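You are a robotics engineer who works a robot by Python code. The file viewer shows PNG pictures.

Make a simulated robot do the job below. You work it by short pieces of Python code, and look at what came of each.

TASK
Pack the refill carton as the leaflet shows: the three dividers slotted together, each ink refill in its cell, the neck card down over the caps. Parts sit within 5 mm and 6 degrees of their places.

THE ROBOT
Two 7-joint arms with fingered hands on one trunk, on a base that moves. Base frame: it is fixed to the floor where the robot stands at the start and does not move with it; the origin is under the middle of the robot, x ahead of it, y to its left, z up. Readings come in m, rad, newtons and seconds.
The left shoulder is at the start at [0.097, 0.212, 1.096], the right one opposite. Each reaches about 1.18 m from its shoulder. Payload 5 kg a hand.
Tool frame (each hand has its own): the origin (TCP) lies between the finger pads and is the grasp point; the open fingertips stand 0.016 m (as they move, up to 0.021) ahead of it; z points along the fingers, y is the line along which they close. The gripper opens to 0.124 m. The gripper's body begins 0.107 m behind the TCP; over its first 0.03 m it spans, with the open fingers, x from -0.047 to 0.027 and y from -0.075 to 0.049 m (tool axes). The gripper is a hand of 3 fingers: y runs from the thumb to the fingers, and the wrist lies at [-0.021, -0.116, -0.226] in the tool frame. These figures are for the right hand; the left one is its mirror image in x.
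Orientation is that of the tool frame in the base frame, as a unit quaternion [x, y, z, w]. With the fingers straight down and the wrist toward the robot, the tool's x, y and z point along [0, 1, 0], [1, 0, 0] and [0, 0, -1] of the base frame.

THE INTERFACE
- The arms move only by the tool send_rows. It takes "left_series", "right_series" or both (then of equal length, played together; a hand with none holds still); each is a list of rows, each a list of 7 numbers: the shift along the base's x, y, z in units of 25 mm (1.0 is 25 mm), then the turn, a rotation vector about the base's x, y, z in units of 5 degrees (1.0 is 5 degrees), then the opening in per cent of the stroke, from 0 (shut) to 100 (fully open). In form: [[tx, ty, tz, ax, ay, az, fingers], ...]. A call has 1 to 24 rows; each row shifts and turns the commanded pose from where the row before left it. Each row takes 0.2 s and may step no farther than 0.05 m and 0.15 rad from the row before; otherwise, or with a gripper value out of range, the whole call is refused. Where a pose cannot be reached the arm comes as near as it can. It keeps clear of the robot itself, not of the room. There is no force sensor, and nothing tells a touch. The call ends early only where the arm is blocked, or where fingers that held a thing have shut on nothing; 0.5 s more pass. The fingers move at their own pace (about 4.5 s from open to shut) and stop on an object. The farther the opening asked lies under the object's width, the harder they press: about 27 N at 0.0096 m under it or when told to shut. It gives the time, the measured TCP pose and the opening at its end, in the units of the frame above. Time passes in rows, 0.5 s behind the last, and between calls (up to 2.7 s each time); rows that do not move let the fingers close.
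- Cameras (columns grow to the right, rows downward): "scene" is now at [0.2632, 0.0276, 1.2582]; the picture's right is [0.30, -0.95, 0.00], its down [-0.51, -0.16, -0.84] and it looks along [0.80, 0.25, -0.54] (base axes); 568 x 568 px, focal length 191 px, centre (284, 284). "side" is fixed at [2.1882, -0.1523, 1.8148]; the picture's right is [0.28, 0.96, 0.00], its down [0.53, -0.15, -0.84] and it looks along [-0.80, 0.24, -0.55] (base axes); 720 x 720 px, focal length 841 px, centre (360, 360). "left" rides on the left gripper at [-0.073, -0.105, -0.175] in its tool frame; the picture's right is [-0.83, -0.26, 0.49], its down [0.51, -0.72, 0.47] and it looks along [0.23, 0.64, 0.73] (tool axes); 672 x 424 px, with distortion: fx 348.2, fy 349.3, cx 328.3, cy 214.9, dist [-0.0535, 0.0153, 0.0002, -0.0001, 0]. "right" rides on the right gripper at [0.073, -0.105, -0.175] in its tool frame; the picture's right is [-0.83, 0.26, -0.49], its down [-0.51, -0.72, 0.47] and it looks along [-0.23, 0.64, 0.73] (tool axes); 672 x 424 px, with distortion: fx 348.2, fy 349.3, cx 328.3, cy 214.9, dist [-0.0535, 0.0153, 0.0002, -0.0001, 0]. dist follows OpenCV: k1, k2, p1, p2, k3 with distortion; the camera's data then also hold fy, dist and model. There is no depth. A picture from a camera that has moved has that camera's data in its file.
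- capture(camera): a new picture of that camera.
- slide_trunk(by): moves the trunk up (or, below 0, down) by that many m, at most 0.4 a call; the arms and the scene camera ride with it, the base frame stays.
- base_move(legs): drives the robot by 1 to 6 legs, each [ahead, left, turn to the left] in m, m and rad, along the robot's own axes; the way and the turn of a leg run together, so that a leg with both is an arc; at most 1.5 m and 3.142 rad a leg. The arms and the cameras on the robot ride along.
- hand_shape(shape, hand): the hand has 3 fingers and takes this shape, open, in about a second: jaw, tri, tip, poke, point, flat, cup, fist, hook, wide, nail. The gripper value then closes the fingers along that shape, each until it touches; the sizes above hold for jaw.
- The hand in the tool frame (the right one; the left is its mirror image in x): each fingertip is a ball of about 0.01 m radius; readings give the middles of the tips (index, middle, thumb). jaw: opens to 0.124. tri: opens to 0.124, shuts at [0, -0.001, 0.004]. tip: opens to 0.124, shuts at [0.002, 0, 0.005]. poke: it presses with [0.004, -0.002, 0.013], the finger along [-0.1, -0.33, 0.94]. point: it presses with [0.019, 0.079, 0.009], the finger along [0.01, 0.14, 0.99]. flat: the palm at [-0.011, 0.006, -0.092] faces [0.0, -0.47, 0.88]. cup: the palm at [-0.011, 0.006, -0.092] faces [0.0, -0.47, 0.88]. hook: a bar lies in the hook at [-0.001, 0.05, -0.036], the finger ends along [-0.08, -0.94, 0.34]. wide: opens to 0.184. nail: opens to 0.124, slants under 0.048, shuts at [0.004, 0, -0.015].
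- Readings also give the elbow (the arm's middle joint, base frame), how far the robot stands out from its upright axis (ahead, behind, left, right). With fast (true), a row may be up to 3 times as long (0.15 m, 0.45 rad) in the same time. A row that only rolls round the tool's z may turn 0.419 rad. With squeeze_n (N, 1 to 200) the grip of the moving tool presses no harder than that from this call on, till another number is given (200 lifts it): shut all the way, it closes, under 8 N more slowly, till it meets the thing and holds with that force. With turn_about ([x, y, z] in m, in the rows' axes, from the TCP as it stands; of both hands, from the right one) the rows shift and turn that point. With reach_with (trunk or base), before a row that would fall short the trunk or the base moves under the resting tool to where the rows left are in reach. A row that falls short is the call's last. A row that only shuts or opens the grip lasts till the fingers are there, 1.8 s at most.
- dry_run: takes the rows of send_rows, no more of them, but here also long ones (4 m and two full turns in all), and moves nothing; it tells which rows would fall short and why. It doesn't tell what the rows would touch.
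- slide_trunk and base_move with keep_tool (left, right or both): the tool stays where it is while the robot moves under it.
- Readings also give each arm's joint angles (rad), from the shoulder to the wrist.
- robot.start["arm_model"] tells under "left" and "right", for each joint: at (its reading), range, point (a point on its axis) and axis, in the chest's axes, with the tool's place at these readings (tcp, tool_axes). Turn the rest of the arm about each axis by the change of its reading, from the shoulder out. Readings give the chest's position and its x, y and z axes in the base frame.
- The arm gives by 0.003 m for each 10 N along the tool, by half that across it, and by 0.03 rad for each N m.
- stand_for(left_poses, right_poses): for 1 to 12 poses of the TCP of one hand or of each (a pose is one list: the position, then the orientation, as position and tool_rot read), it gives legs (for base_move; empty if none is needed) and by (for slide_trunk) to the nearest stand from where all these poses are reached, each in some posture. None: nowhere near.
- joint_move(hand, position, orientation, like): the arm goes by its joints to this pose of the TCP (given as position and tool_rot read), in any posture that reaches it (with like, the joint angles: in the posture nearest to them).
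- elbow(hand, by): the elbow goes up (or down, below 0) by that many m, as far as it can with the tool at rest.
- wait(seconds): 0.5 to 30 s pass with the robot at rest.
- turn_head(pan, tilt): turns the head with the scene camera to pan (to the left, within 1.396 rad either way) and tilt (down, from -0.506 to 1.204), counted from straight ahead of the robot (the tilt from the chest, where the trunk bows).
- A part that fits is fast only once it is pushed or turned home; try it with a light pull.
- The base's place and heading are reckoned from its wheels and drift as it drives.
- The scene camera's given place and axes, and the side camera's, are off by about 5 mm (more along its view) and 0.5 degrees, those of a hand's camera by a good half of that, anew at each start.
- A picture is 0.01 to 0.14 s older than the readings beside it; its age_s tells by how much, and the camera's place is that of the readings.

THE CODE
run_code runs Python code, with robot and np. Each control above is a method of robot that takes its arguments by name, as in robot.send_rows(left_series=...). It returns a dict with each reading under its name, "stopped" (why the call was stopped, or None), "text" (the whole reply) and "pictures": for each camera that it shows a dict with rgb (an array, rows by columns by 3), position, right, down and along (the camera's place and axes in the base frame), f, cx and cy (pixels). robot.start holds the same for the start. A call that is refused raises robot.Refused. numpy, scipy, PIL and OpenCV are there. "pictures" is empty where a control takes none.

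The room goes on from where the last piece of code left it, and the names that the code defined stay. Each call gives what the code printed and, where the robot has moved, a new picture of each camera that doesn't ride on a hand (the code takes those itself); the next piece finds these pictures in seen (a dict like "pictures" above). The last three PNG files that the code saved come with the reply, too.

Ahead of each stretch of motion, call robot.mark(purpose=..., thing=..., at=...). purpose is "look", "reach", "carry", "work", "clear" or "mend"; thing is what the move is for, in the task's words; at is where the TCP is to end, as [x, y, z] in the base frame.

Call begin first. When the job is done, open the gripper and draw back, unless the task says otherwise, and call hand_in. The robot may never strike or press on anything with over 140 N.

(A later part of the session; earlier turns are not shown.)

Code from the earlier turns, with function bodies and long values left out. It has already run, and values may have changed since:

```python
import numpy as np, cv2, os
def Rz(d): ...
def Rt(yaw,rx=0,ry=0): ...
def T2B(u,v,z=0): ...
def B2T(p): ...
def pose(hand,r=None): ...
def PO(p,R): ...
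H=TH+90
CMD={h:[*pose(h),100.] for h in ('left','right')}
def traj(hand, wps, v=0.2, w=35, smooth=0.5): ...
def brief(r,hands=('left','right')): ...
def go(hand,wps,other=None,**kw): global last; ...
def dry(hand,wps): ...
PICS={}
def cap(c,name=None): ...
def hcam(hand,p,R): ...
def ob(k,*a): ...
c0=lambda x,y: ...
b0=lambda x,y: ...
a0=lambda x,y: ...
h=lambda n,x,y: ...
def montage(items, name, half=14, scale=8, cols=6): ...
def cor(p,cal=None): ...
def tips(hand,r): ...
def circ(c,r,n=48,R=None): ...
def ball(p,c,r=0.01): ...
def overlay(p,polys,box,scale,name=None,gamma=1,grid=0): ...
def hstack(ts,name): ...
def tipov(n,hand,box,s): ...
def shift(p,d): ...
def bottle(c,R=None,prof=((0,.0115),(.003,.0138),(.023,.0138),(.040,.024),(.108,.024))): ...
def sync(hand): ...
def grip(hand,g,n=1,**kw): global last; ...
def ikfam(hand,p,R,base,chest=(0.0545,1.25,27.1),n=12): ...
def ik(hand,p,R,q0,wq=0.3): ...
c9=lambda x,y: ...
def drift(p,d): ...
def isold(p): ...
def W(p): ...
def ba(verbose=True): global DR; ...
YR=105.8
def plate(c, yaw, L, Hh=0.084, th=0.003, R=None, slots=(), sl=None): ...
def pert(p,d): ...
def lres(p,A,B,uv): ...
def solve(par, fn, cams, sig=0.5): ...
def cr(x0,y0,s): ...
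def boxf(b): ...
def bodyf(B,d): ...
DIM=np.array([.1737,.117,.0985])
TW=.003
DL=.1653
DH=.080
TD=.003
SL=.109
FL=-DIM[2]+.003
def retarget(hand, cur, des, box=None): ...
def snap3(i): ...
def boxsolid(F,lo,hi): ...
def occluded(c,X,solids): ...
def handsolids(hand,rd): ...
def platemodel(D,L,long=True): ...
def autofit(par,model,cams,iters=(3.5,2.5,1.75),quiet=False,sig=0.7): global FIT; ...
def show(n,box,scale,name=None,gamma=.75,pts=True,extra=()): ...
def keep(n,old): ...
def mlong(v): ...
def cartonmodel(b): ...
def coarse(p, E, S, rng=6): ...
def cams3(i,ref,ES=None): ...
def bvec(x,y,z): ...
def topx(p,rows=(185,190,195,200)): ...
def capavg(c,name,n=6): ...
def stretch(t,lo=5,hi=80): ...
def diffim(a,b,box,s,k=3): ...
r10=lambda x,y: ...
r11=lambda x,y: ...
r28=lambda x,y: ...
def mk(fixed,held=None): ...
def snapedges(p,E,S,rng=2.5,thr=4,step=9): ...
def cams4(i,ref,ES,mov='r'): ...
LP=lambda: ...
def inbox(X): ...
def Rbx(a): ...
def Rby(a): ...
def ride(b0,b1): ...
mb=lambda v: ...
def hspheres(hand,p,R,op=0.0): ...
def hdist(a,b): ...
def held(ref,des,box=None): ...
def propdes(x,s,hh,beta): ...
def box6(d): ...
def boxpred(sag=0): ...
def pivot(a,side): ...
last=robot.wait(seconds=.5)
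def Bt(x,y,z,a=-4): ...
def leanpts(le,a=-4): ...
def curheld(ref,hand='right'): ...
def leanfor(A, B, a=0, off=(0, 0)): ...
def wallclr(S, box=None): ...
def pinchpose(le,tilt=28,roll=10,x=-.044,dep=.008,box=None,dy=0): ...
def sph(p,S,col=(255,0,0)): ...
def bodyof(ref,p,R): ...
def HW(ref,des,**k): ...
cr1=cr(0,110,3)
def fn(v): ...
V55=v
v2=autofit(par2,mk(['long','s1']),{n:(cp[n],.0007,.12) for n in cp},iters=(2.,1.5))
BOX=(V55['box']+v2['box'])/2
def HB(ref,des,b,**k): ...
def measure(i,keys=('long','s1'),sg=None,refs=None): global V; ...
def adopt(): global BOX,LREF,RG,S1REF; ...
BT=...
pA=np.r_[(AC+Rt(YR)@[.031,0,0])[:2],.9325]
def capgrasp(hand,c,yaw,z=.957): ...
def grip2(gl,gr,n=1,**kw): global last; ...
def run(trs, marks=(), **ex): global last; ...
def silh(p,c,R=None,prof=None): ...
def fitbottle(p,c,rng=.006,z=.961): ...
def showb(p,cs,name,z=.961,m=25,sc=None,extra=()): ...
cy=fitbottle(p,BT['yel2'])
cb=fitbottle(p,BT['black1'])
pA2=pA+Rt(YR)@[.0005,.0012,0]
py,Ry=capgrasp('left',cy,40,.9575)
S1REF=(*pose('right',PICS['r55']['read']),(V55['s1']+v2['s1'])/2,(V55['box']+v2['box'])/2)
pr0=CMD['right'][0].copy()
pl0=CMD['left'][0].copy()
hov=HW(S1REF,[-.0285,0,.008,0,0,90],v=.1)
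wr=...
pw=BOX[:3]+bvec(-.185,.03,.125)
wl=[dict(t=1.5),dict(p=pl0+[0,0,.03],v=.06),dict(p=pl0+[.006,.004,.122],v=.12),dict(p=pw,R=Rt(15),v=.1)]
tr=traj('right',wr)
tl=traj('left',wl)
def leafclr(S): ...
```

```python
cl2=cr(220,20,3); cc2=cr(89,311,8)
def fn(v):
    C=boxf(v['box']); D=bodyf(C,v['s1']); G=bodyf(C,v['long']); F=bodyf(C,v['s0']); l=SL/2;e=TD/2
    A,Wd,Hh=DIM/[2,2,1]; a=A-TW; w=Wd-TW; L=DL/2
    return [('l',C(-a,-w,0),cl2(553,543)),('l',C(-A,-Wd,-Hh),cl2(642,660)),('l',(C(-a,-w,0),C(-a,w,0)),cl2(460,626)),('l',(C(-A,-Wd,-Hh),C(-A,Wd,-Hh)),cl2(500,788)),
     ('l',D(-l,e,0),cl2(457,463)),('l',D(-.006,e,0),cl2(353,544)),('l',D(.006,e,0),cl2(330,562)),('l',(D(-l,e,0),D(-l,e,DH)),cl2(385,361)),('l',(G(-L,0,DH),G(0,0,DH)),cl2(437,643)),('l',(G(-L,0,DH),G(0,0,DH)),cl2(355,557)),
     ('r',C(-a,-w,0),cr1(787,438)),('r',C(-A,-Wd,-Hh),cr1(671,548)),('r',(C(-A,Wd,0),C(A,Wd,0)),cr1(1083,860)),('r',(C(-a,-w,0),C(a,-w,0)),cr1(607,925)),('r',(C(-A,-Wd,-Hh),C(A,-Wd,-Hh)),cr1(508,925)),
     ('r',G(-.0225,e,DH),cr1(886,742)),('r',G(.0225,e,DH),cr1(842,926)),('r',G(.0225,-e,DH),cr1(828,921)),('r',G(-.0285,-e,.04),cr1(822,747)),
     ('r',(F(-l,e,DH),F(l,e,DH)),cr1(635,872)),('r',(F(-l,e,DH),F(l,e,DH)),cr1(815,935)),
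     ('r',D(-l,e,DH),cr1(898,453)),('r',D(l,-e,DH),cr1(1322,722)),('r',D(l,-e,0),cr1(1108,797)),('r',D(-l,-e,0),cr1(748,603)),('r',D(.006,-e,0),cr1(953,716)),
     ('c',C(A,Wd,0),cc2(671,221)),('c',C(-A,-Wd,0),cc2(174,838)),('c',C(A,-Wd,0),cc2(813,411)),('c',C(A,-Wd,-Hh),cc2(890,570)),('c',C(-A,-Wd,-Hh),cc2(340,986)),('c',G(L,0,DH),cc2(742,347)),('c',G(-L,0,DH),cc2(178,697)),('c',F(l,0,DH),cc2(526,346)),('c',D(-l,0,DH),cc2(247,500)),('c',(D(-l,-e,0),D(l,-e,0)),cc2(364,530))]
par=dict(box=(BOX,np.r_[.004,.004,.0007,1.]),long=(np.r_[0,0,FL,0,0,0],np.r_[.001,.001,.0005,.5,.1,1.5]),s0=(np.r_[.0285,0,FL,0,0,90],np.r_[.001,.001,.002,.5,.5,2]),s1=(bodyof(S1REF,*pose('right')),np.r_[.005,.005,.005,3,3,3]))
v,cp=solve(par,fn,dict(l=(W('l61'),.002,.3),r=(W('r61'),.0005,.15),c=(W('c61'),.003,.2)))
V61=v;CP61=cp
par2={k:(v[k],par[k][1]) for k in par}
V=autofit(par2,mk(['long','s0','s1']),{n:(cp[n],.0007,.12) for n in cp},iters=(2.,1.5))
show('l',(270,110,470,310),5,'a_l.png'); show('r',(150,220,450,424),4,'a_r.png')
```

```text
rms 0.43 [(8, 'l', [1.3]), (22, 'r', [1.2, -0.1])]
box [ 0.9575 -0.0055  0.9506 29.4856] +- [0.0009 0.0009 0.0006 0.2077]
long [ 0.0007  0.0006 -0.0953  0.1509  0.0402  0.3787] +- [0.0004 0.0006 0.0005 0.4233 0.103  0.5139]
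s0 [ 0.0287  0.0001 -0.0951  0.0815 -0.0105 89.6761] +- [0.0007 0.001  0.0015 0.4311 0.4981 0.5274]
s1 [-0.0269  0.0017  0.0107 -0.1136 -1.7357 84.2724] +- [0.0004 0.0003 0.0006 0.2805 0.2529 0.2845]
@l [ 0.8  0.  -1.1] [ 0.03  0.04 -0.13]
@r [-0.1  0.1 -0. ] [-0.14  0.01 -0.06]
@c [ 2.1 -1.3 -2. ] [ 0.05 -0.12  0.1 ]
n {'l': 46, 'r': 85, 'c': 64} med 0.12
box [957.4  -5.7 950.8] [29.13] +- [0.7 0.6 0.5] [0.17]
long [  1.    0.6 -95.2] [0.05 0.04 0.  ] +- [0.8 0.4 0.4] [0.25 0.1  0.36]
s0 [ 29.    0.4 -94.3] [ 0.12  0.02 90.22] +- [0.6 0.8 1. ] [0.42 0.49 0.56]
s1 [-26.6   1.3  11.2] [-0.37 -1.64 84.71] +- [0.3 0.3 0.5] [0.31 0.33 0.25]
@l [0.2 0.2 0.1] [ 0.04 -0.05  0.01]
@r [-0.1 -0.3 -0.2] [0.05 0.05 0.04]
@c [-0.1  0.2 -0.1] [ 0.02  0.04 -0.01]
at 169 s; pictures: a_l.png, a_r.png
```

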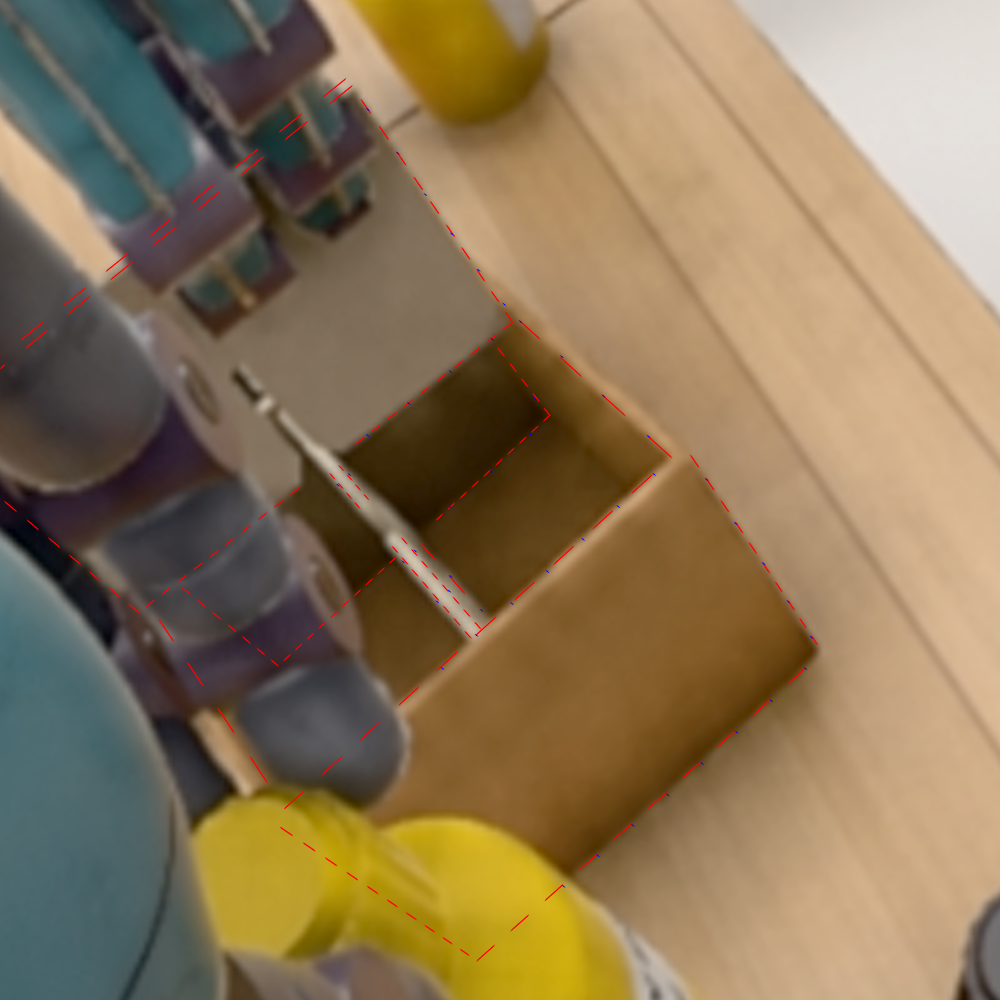

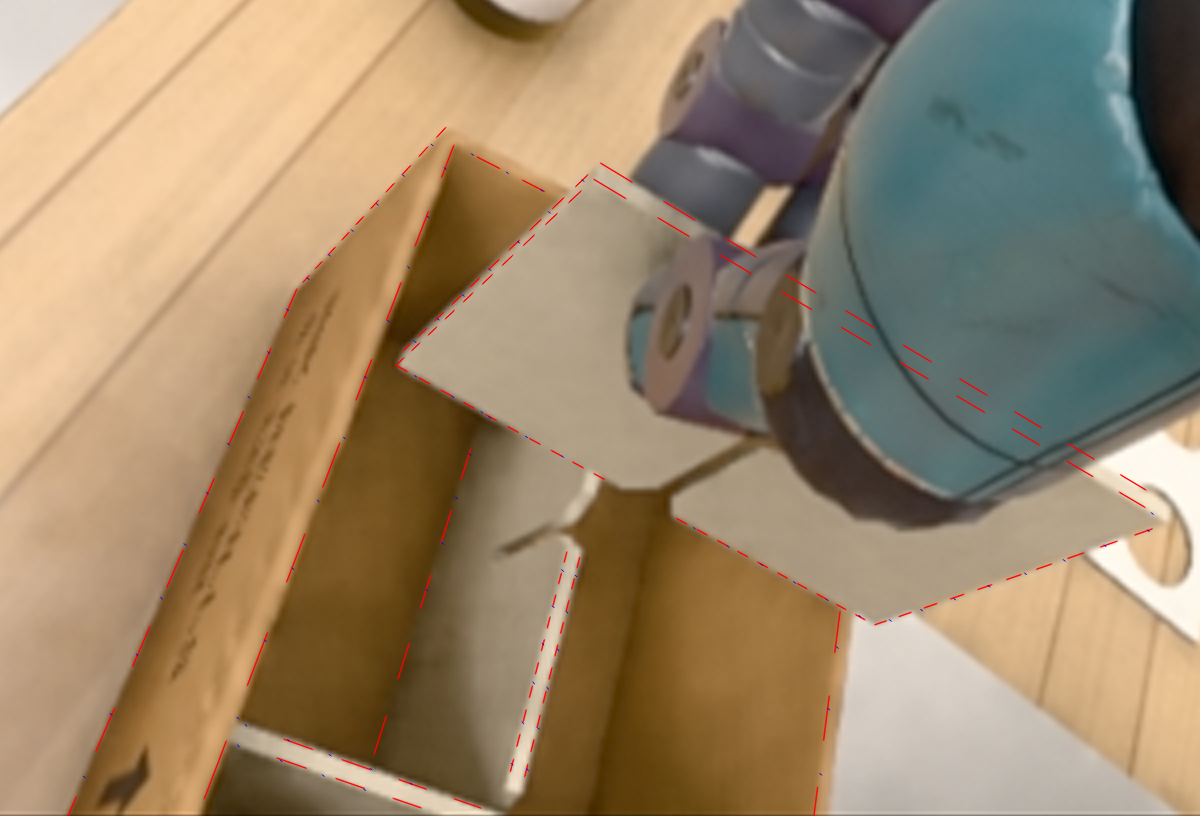

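```python
BOX=(V61['box']+V['box'])/2; S1REF=(*pose('right'),(V61['s1']+V['s1'])/2,BOX.copy()); OFF={n:V61['@'+n]+V['@'+n] for n in 'lrc'}
REFS=dict(long=(V61['long']+V['long'])/2,s0=(V61['s0']+V['s0'])/2)
br=np.array([-.0007,-.0007,-.0005]); xs=-.0277
go('right',[HB(S1REF,[xs,.0025,.006,0,-4,90],br,t=.5),HB(S1REF,[xs,.0025,-.0005,0,-4,90],br,t=.35),HB(S1REF,[xs,-.001,-.0015,0,-3.5,90],br,t=.35),HB(S1REF,[xs,-.001,-.006,0,-1,90],br,t=.35),HB(S1REF,[xs,0,-.012,0,0,90],br,t=.3),HB(S1REF,[xs,0,-.03,0,0,90],br,v=.03)],smooth=.25)
def measure(i,keys=('long','s0','s1'),refs=None,boxes=((270,110,470,310),(100,180,450,424))):
    global V
    for c,n in(('right','r'),('left','l'),('scene','c')): capavg(c,n+str(i),4)
    cap('side','s%d'%i)
    par=dict(box=(BOX,np.r_[.003,.003,.0007,1.]))
    for k in keys:
        par[k]=(REFS[k],np.r_[.001,.001,.0007,.7,.5,1.5]) if k in REFS else (bodyof(S1REF,*pose('right')),np.r_[.002,.002,.002,1.5,1.5,1.5])
    ES=mk(list(keys))({k:p[0] for k,p in par.items()})
    cams={n:(coarse(pert(W(n+str(i)),OFF[n]),*ES,rng=4 if n!='c' else 1),.001,.15) for n in 'lrc'}
    V=autofit(par,mk(list(keys)),cams)
    show('l',boxes[0],4,'a_l.png'); show('r',boxes[1],3.5,'a_r.png'); show('c',(99,321,199,421),8,'a_c.png',pts=False)
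measure(62)
```

```text
rows 14
t 172.0 stopped None
right [ 0.9461 -0.0448  0.9961] err mm [ 0.3 -0.4 -0.1] deg [ 0.16  0.1  -0.01] open 0.0 q [1.852, 0.531, -1.381, 1.813, 1.841, -1.103, -0.653] elbow [1.4862, -0.0046, 1.166]
coarse left (np.float64(0.0), np.float64(0.0))
coarse right (np.float64(0.0), np.float64(1.0))
coarse scene (np.float64(0.0), np.float64(-0.5))
n {'l': 43, 'r': 88, 'c': 59} med 0.14
box [957.3  -5.9 951. ] [29.34] +- [0.9 0.8 0.6] [0.17]
long [  0.8   1.  -95.2] [0.47 0.09 0.3 ] +- [0.8 0.5 0.6] [0.35 0.44 0.43]
s0 [ 28.7   0.2 -94.7] [ 0.32 -0.04 90.11] +- [0.4 1.  0.6] [0.25 0.48 0.4 ]
s1 [-26.5  -0.2 -29.8] [-0.12 -0.2  89.84] +- [0.3 0.4 0.5] [0.32 0.37 0.26]
@l [ 0.1  0.1 -0.3] [-0.03 -0.03 -0.06]
@r [ 0.1 -0.5 -0.3] [0.11 0.05 0.08]
@c [-0.2  0.5  0. ] [ 0.1   0.04 -0.01]
at 172 s; pictures: scene, side, a_l.png, a_r.png, a_c.png
```

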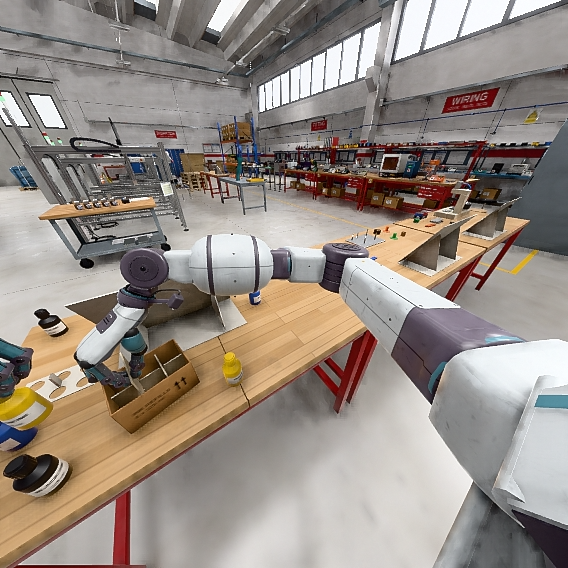

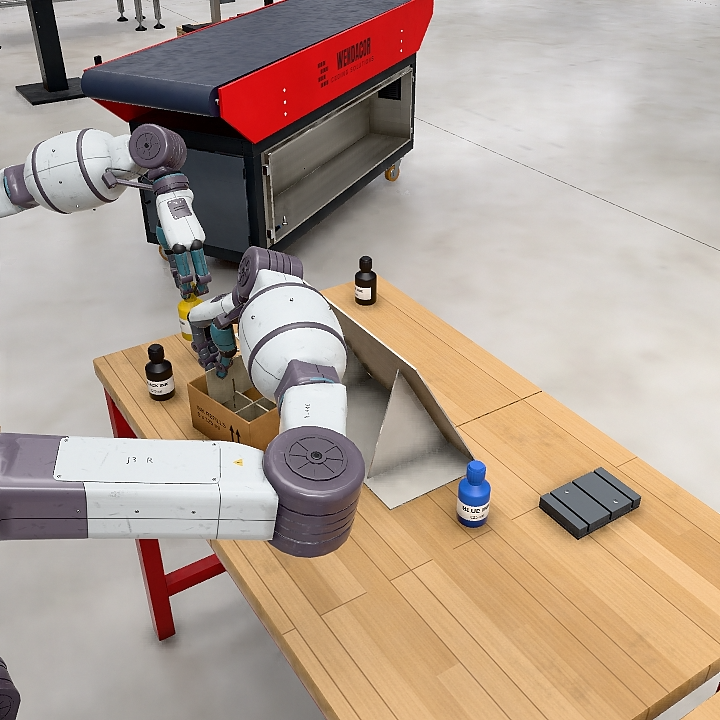

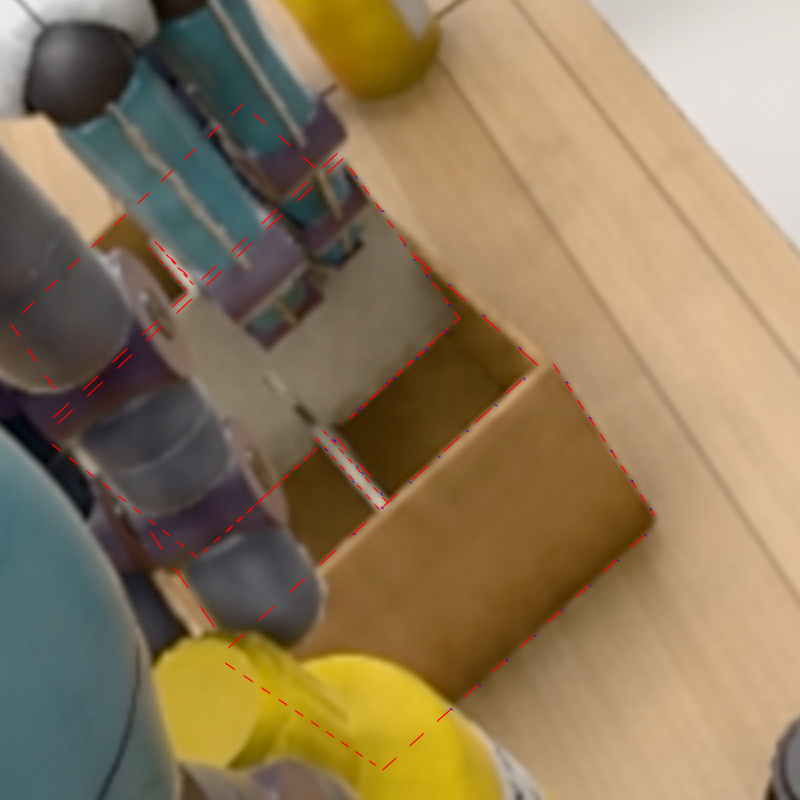

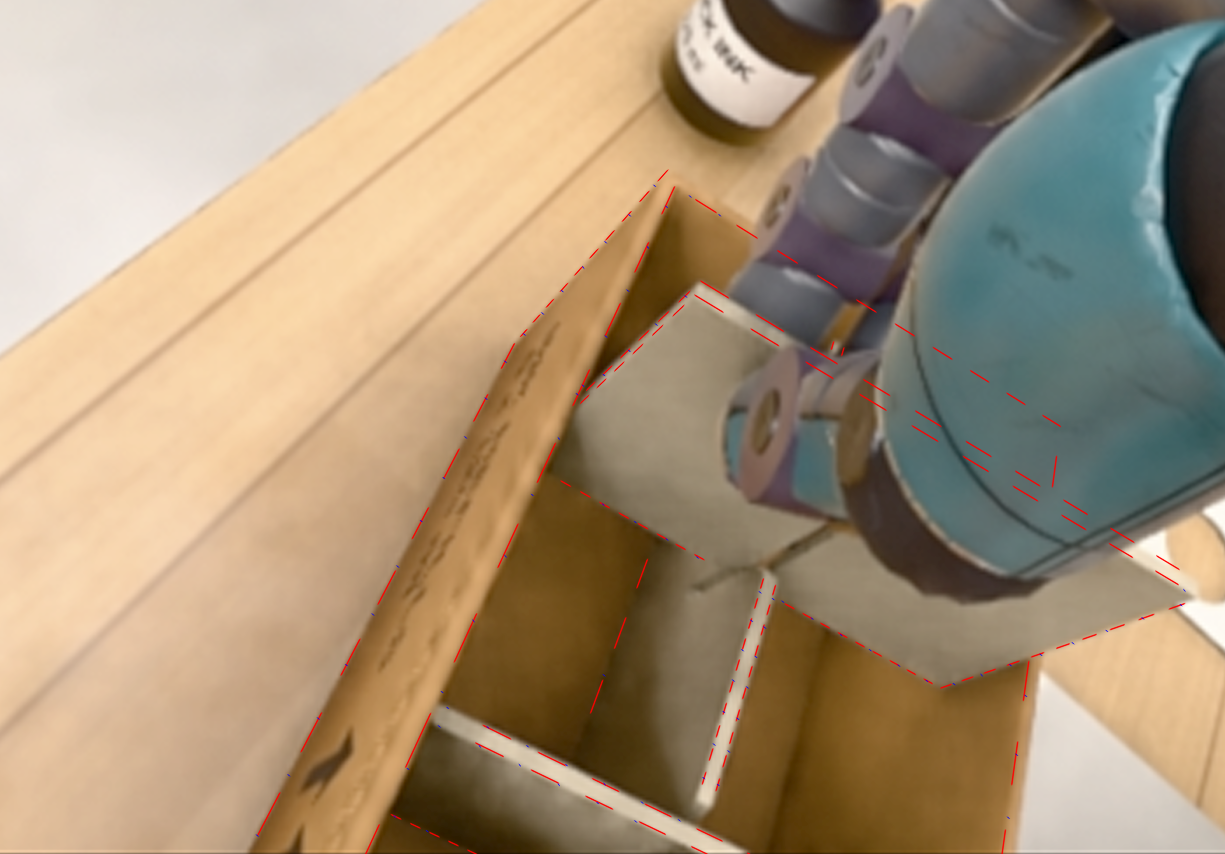

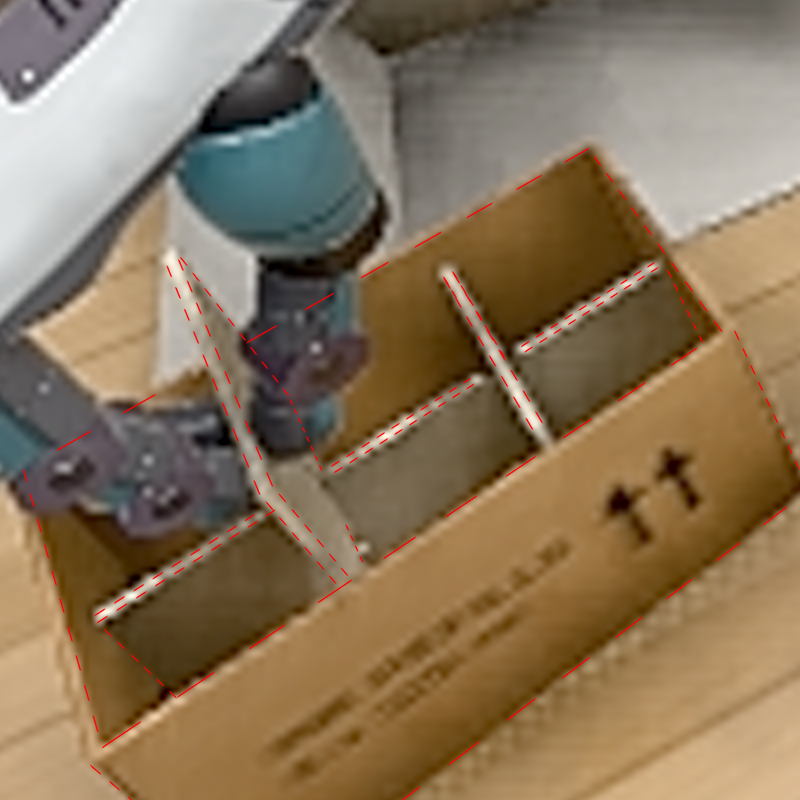

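```python
BOX=V['box'].copy(); S1REF=(*pose('right'),V['s1'].copy(),BOX.copy())
p0=CMD['right'][0]+bvec(-.0004,.0006,0)
robot.mark(purpose='work',thing='short divider',at=(p0+[0,0,-.066]).tolist())
go('right',[dict(p=p0+[0,0,-.02],v=.04),dict(p=p0+[0,0,-.035],v=.022),dict(p=p0+[0,0,-.066],v=.035)],smooth=.25)
measure(63)
```

```text
rows 12
t 174.8 stopped None
right [ 0.9439 -0.0449  0.9296] err mm [-1.3 -0.8 -0.6] deg [ 0.12  0.26 -0.01] open 0.0 q [1.775, 0.529, -1.422, 1.794, 1.78, -1.047, -0.7] elbow [1.4854, -0.0103, 1.1267]
coarse left (np.float64(0.5), np.float64(-0.5))
coarse right (np.float64(-0.5), np.float64(1.0))
coarse scene (np.float64(0.5), np.float64(0.0))
n {'l': 26, 'r': 64, 'c': 38} med 0.16
box [957.   -5.6 951.2] [29.55] +- [0.9 0.8 0.6] [0.17]
long [  0.8   1.  -95.2] [ 0.31 -0.01 -0.13] +- [0.8 0.5 0.7] [0.36 0.47 0.63]
s0 [ 28.8   0.2 -94.6] [ 0.09  0.01 90.07] +- [0.8 1.  0.7] [0.55 0.49 0.32]
s1 [-28.2   0.9 -95.6] [ 0.41 -0.32 89.88] +- [1.5 2.  1.1] [1.1  1.43 1.39]
@l [ 0.1  0.1 -0.1] [-0.   -0.02  0.02]
@r [ 0.  -0.5 -0.2] [0.2  0.14 0.02]
@c [-0.   0.4 -0.2] [ 0.05  0.01 -0.04]
at 175 s; pictures: scene, side, a_l.png, a_r.png, a_c.png
```

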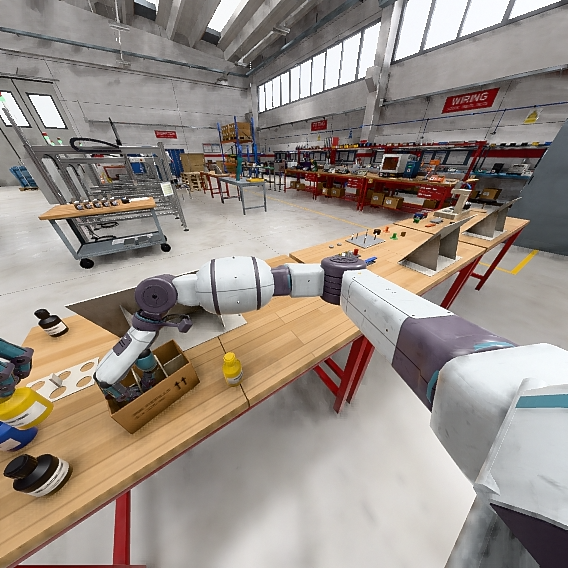

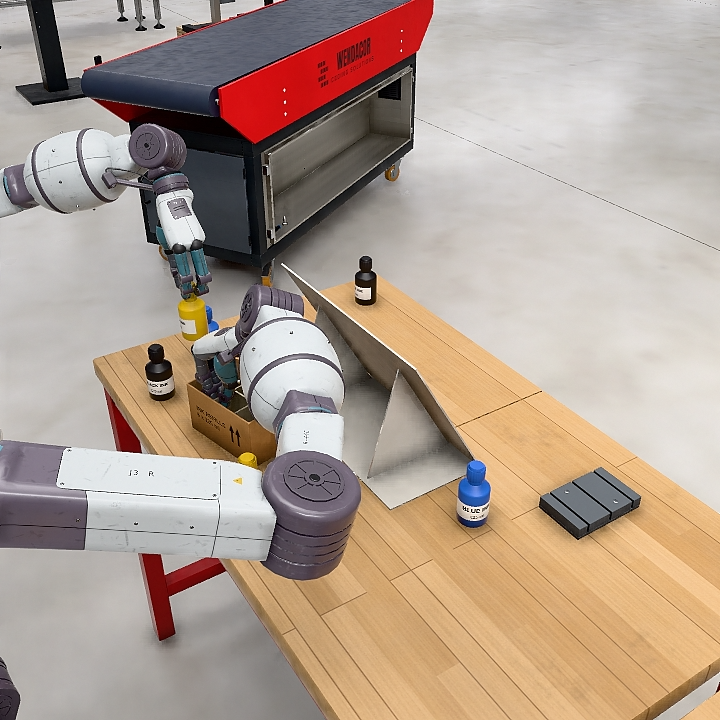

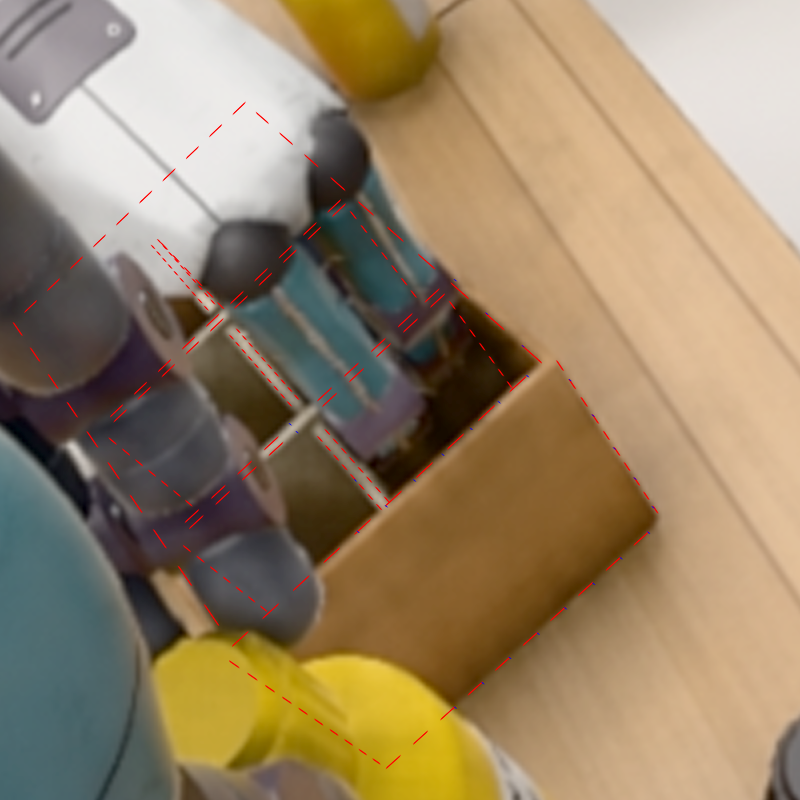

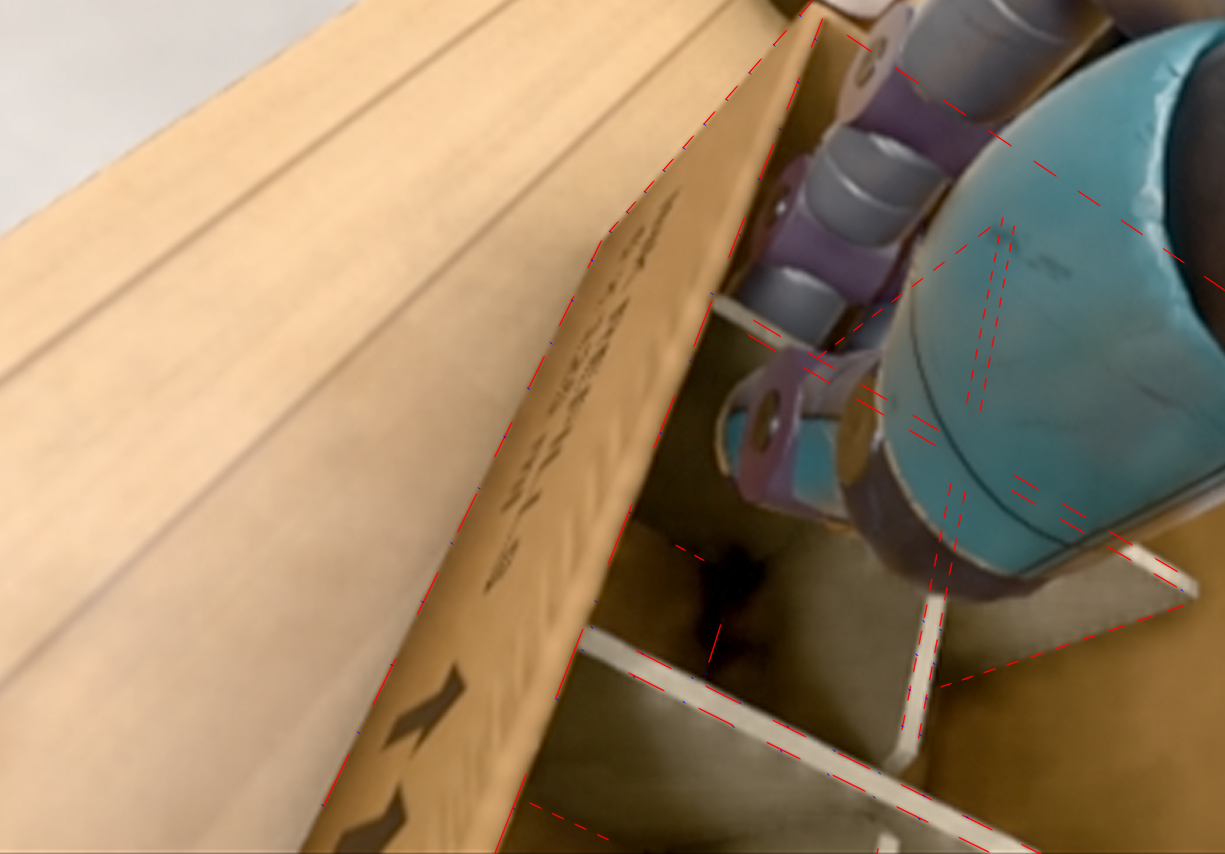

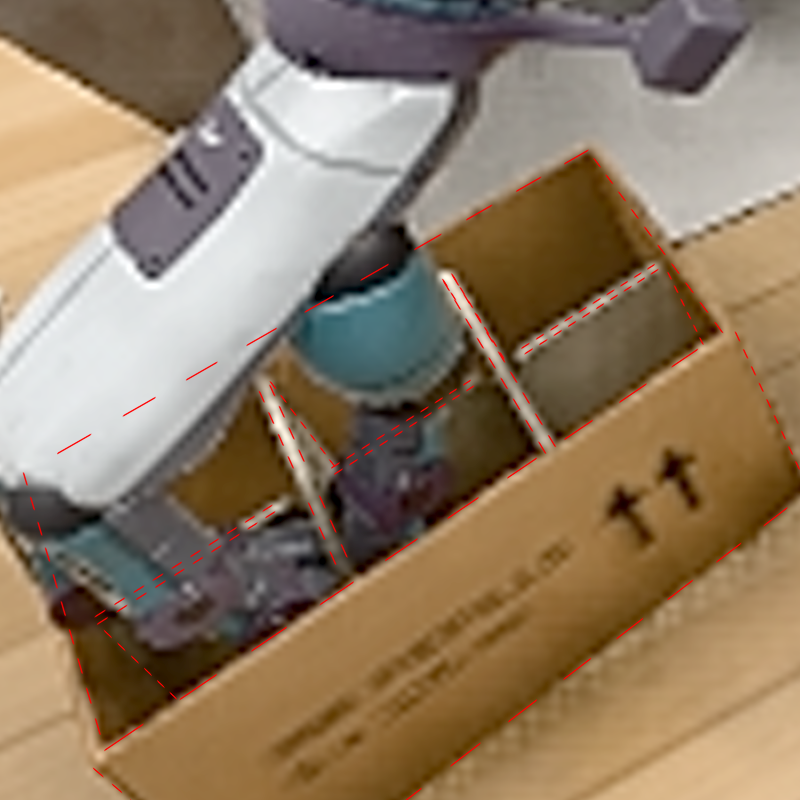

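```python
BOX=V['box'].copy()
def fingers(hand,p,R,op=0.):
    # realistic finger spheres for the cap grip; op: extra opening
    s=-1 if hand=='right' else 1; o=op/2; out=[]
    def seg(a,b,r1,r2,n=5):
        for t in np.linspace(0,1,n): x=np.array(a)*(1-t)+np.array(b)*t; out.append(np.r_[p+R@(x*[s,1,1]),r1*(1-t)+r2*t])
    seg((-.008,.017+o,.0045),(-.008,.028+o,-.012),.0095,.0115); seg((-.008,.028+o,-.012),(-.008,.034+o*.8,-.034),.0115,.014)
    seg((.016,.019+o,.0048),(.017,.034+o,-.008),.0095,.0115); seg((.017,.034+o,-.008),(.02,.046+o*.8,-.023),.0115,.014)
    seg((-.001,-.0235-o,.003),(-.001,-.037-o*.9,-.016),.0105,.013)
    return np.array(out)
CELL={a+b:np.array([x*.057+.0004,y*.0285+.0004]) for a,y in(('F',1),('N',-1)) for b,x in(('L',-1),('M',0),('R',1))}
def capclr(S,filled):
    X=(S[:,:3]-BOX[:3])@Rz(BOX[3]); d=[1]
    for c in filled:
        r=np.linalg.norm(X[:,:2]-CELL[c],axis=1); d.append((np.hypot(np.maximum(r-.0145,0),np.maximum(X[:,2]-.0135,0))-S[:,3]).min())
    return min(d)*1000
def minh(hand,cell,yaw,filled,zt=.1045):
    R=Rt(yaw); s=-1 if hand=='right' else 1
    for h in np.arange(0,.02,.0005):
        p=BOX[:3]+bvec(*CELL[cell],FL+zt+h)-R@[s*.006,-.001,0]; S=np.r_[fingers(hand,p,R),fingers(hand,p,R,.009)]
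        if wallclr(S).min()>0: return round(h*1000,1),round(capclr(S,filled),1)
filled=[]
for hand,cell in(('left','FL'),('right','NR'),('left','FR'),('right','FM'),('left','NM'),('left','NL')):
    print(hand,cell,[(y,)+tuple(map(float,minh(hand,cell,y,filled))) for y in(range(-30,136,15) if hand=='left' else range(105,256,15))]); filled.append(cell)
print()
filled=[]
for hand,cell in(('left','FL'),('right','NR'),('left','FM'),('right','NM'),('left','FR'),('left','NL')):
    print(hand,cell,[(y,)+tuple(map(float,minh(hand,cell,y,filled))) for y in(range(-30,136,15) if hand=='left' else range(105,256,15))]); filled.append(cell)
p=W('l63'); c1=fitbottle(pert(p,OFF['l']),BT['yel1']); 
```

```text
left FL [(-30, 2.5, 1000.0), (-15, 4.5, 1000.0), (0, 5.0, 1000.0), (15, 5.0, 1000.0), (30, 5.0, 1000.0), (45, 4.5, 1000.0), (60, 4.0, 1000.0), (75, 5.5, 1000.0), (90, 5.5, 1000.0), (105, 5.5, 1000.0), (120, 5.5, 1000.0), (135, 5.0, 1000.0)]
right NR [(105, 4.5, 85.4), (120, 5.0, 77.4), (135, 5.0, 70.6), (150, 5.0, 66.3), (165, 4.0, 63.4), (180, 2.5, 54.2), (195, 4.5, 50.8), (210, 5.0, 52.5), (225, 5.0, 59.2), (240, 5.0, 69.7), (255, 5.0, 81.9)]
left FR [(-30, 4.0, 0.8), (-15, 5.5, 4.9), (0, 5.5, 11.1), (15, 5.5, 17.2), (30, 5.5, 22.8), (45, 5.0, 23.5), (60, 5.5, 16.7), (75, 5.5, 8.9), (90, 5.5, 2.4), (105, 5.5, -0.5), (120, 5.5, 0.9), (135, 5.0, 6.0)]
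right FM [(105, 5.0, 21.4), (120, 5.5, 22.4), (135, 5.5, 16.8), (150, 5.5, 10.7), (165, 5.5, 4.7), (180, 3.5, 0.4), (195, 0.0, -1.1), (210, 0.0, -4.6), (225, 0.0, -7.7), (240, 0.0, -4.7), (255, 0.0, 4.0)]
left NM [(-30, 5.5, 13.7), (-15, 5.0, 5.0), (0, 4.5, -1.9), (15, 0.5, -7.2), (30, 0.0, -4.2), (45, 0.0, -1.3), (60, 1.5, -0.6), (75, 4.5, 4.7), (90, 5.0, -1.7), (105, 5.0, -3.5), (120, 5.0, -0.9), (135, 4.5, 1.5)]
left NL [(-30, 5.5, 13.7), (-15, 5.0, 5.0), (0, 5.0, -1.7), (15, 5.0, -3.5), (30, 5.0, -0.9), (45, 4.5, 1.5), (60, 1.5, -0.6), (75, 4.5, 4.7), (90, 5.0, -1.7), (105, 5.0, -3.5), (120, 5.0, -0.9), (135, 4.5, 1.5)]

left FL [(-30, 2.5, 1000.0), (-15, 4.5, 1000.0), (0, 5.0, 1000.0), (15, 5.0, 1000.0), (30, 5.0, 1000.0), (45, 4.5, 1000.0), (60, 4.0, 1000.0), (75, 5.5, 1000.0), (90, 5.5, 1000.0), (105, 5.5, 1000.0), (120, 5.5, 1000.0), (135, 5.0, 1000.0)]
right NR [(105, 4.5, 85.4), (120, 5.0, 77.4), (135, 5.0, 70.6), (150, 5.0, 66.3), (165, 4.0, 63.4), (180, 2.5, 54.2), (195, 4.5, 50.8), (210, 5.0, 52.5), (225, 5.0, 59.2), (240, 5.0, 69.7), (255, 5.0, 81.9)]
left FM [(-30, 2.5, 10.5), (-15, 0.0, 7.5), (0, 0.0, -0.2), (15, 0.0, -3.8), (30, 0.0, -2.6), (45, 0.0, 3.3), (60, 4.0, 13.4), (75, 5.5, 22.6), (90, 5.5, 31.0), (105, 5.5, 32.7), (120, 5.5, 26.9), (135, 5.0, 21.0)]
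right NM [(105, 4.5, 1.7), (120, 5.0, -1.1), (135, 5.0, -3.6), (150, 5.0, -1.4), (165, 4.0, 5.3), (180, 1.0, 9.4), (195, 0.0, 2.9), (210, 0.0, -2.8), (225, 1.0, -2.9), (240, 4.5, 2.2), (255, 5.0, 9.2)]
left FR [(-30, 4.0, 0.8), (-15, 5.5, 4.9), (0, 5.5, 2.4), (15, 5.5, -0.5), (30, 5.5, 0.9), (45, 5.0, 6.0), (60, 5.5, 14.0), (75, 5.5, 8.9), (90, 5.5, 2.4), (105, 5.5, -0.5), (120, 5.5, 0.9), (135, 5.0, 6.0)]
left NL [(-30, 5.5, 13.7), (-15, 5.0, 5.0), (0, 5.0, -1.7), (15, 5.0, -3.5), (30, 5.0, -0.9), (45, 4.5, 1.5), (60, 1.5, -0.6), (75, 4.5, 4.7), (90, 5.0, -1.7), (105, 5.0, -3.5), (120, 5.0, -0.9), (135, 4.5, 1.5)]
shift mm [ 4.8 -2. ] score 4.93 n 86
at 175 s; pictures: none, as the robot has not moved
```

```python
print([(y,minh('left','FL',y,[])[0]) for y in range(46,64,2)],[(y,minh('right','NR',y,[])[0]) for y in range(170,192,2)])
BT['yel1']=tuple(c1)
CO={'left':np.array([.006,-.001,0]),'right':np.array([-.006,-.001,0])}
def capgrasp(hand,c,yaw,z=.9575):
    R=Rt(yaw); return np.r_[(np.r_[c[0],c[1],0]-R@(CO[hand]*[.8,0,0]))[:2],z],R
def cellpose(hand,cell,yaw,zb):
    R=Rt(yaw); return BOX[:3]+bvec(*CELL[cell],zb+.1045)-R@CO[hand],R
pr0=CMD['right'][0].copy(); p1,R1=capgrasp('right',c1,172)
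wr=[dict(p=pr0+[0,0,.026],v=.06),dict(p=pr0+bvec(.012,0,.055),v=.1),dict(p=pr0+bvec(.08,-.015,.085),v=.2),dict(p=p1+[0,0,.06],R=R1,g=44,v=.2),dict(p=p1+[0,0,.035],v=.08)]
ph,Rh=cellpose('left','FL',53,.012)
wl=[dict(t=1.3),dict(p=ph+[0,0,.006],R=Rh,v=.1),dict(p=ph,t=.15)]
tr=traj('right',wr); tl=traj('left',wl); print(len(tr),len(tl)); n=max(len(tr),len(tl)); tr+=[tr[-1]]*(n-len(tr)); tl+=[tl[-1]]*(n-len(tl))
cl_=[hdist(hspheres('left',b[0],b[1],.025),hspheres('right',a[0],a[1],a[2]*.00124))[0] for a,b in zip(tr,tl)]; print(min(cl_),leafclr(hspheres('left',ph,Rh,.03)))
if min(cl_)>.03:
    robot.mark(purpose='clear',thing='short divider',at=(pr0+[0,0,.055]).tolist())
    grip('right',7.5)
    robot.mark(purpose='carry',thing='yellow refill',at=cellpose('left','FL',53,FL+.004)[0].tolist())
    go('right',wr,other=wl)
def shots(i,n=4):
    for c,k in(('right','r'),('left','l'),('scene','c'),('side','s')): capavg(c,k+str(i),n)
shots(64)
overlay(PICS['l64'],[],(220,110,672,424),3,'a_l.png',.7)
overlay(PICS['c64'],[],(69,311,209,441),7,'a_c.png',.75)
overlay(PICS['r64'],[],(0,0,452,424),2.4,'a_r.png',.7)
```

```text
[(46, np.float64(4.5)), (48, np.float64(4.0)), (50, np.float64(4.0)), (52, np.float64(3.5)), (54, np.float64(3.0)), (56, np.float64(3.0)), (58, np.float64(3.5)), (60, np.float64(4.0)), (62, np.float64(4.0))] [(170, np.float64(3.5)), (172, np.float64(3.5)), (174, np.float64(3.0)), (176, np.float64(2.5)), (178, np.float64(2.0)), (180, np.float64(2.5)), (182, np.float64(3.0)), (184, np.float64(3.5)), (186, np.float64(4.0)), (188, np.float64(4.0)), (190, np.float64(4.5))]
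16 17
0.077 0.04
t 176.0 stopped None
right [ 0.9442 -0.0456  0.9292] err mm [-1.  -1.5 -1. ] deg [ 0.16  0.1  -0.01] open 0.0088 q [1.773, 0.529, -1.422, 1.794, 1.78, -1.047, -0.7] elbow [1.4854, -0.0103, 1.1267]
[[0.0081, 0.0134, 0.0052], [-0.0152, 0.0139, 0.0052], [-0.0003, -0.0163, 0.0029]]
rows 17
t 179.7 stopped None
right [ 1.1606 -0.0412  0.9931] err mm [-2.5 -1.4  0.6] deg [ 0.32 -0.02  0.13] open 0.0532 q [1.876, 1.073, -1.426, 2.276, 1.468, -0.974, 0.054] elbow [1.7167, -0.1144, 1.2002]
left [ 0.9007 -0.0122  1.0685] err mm [ 1.8 -1.   0.8] deg [-0.11  0.04 -0.2 ] open 0.0221 q [1.773, 0.986, -1.11, 2.063, 1.48, -1.203, 0.106] elbow [0.5465, -0.4266, 1.1757]
at 180 s; pictures: scene, side, a_l.png, a_c.png, a_r.png
```

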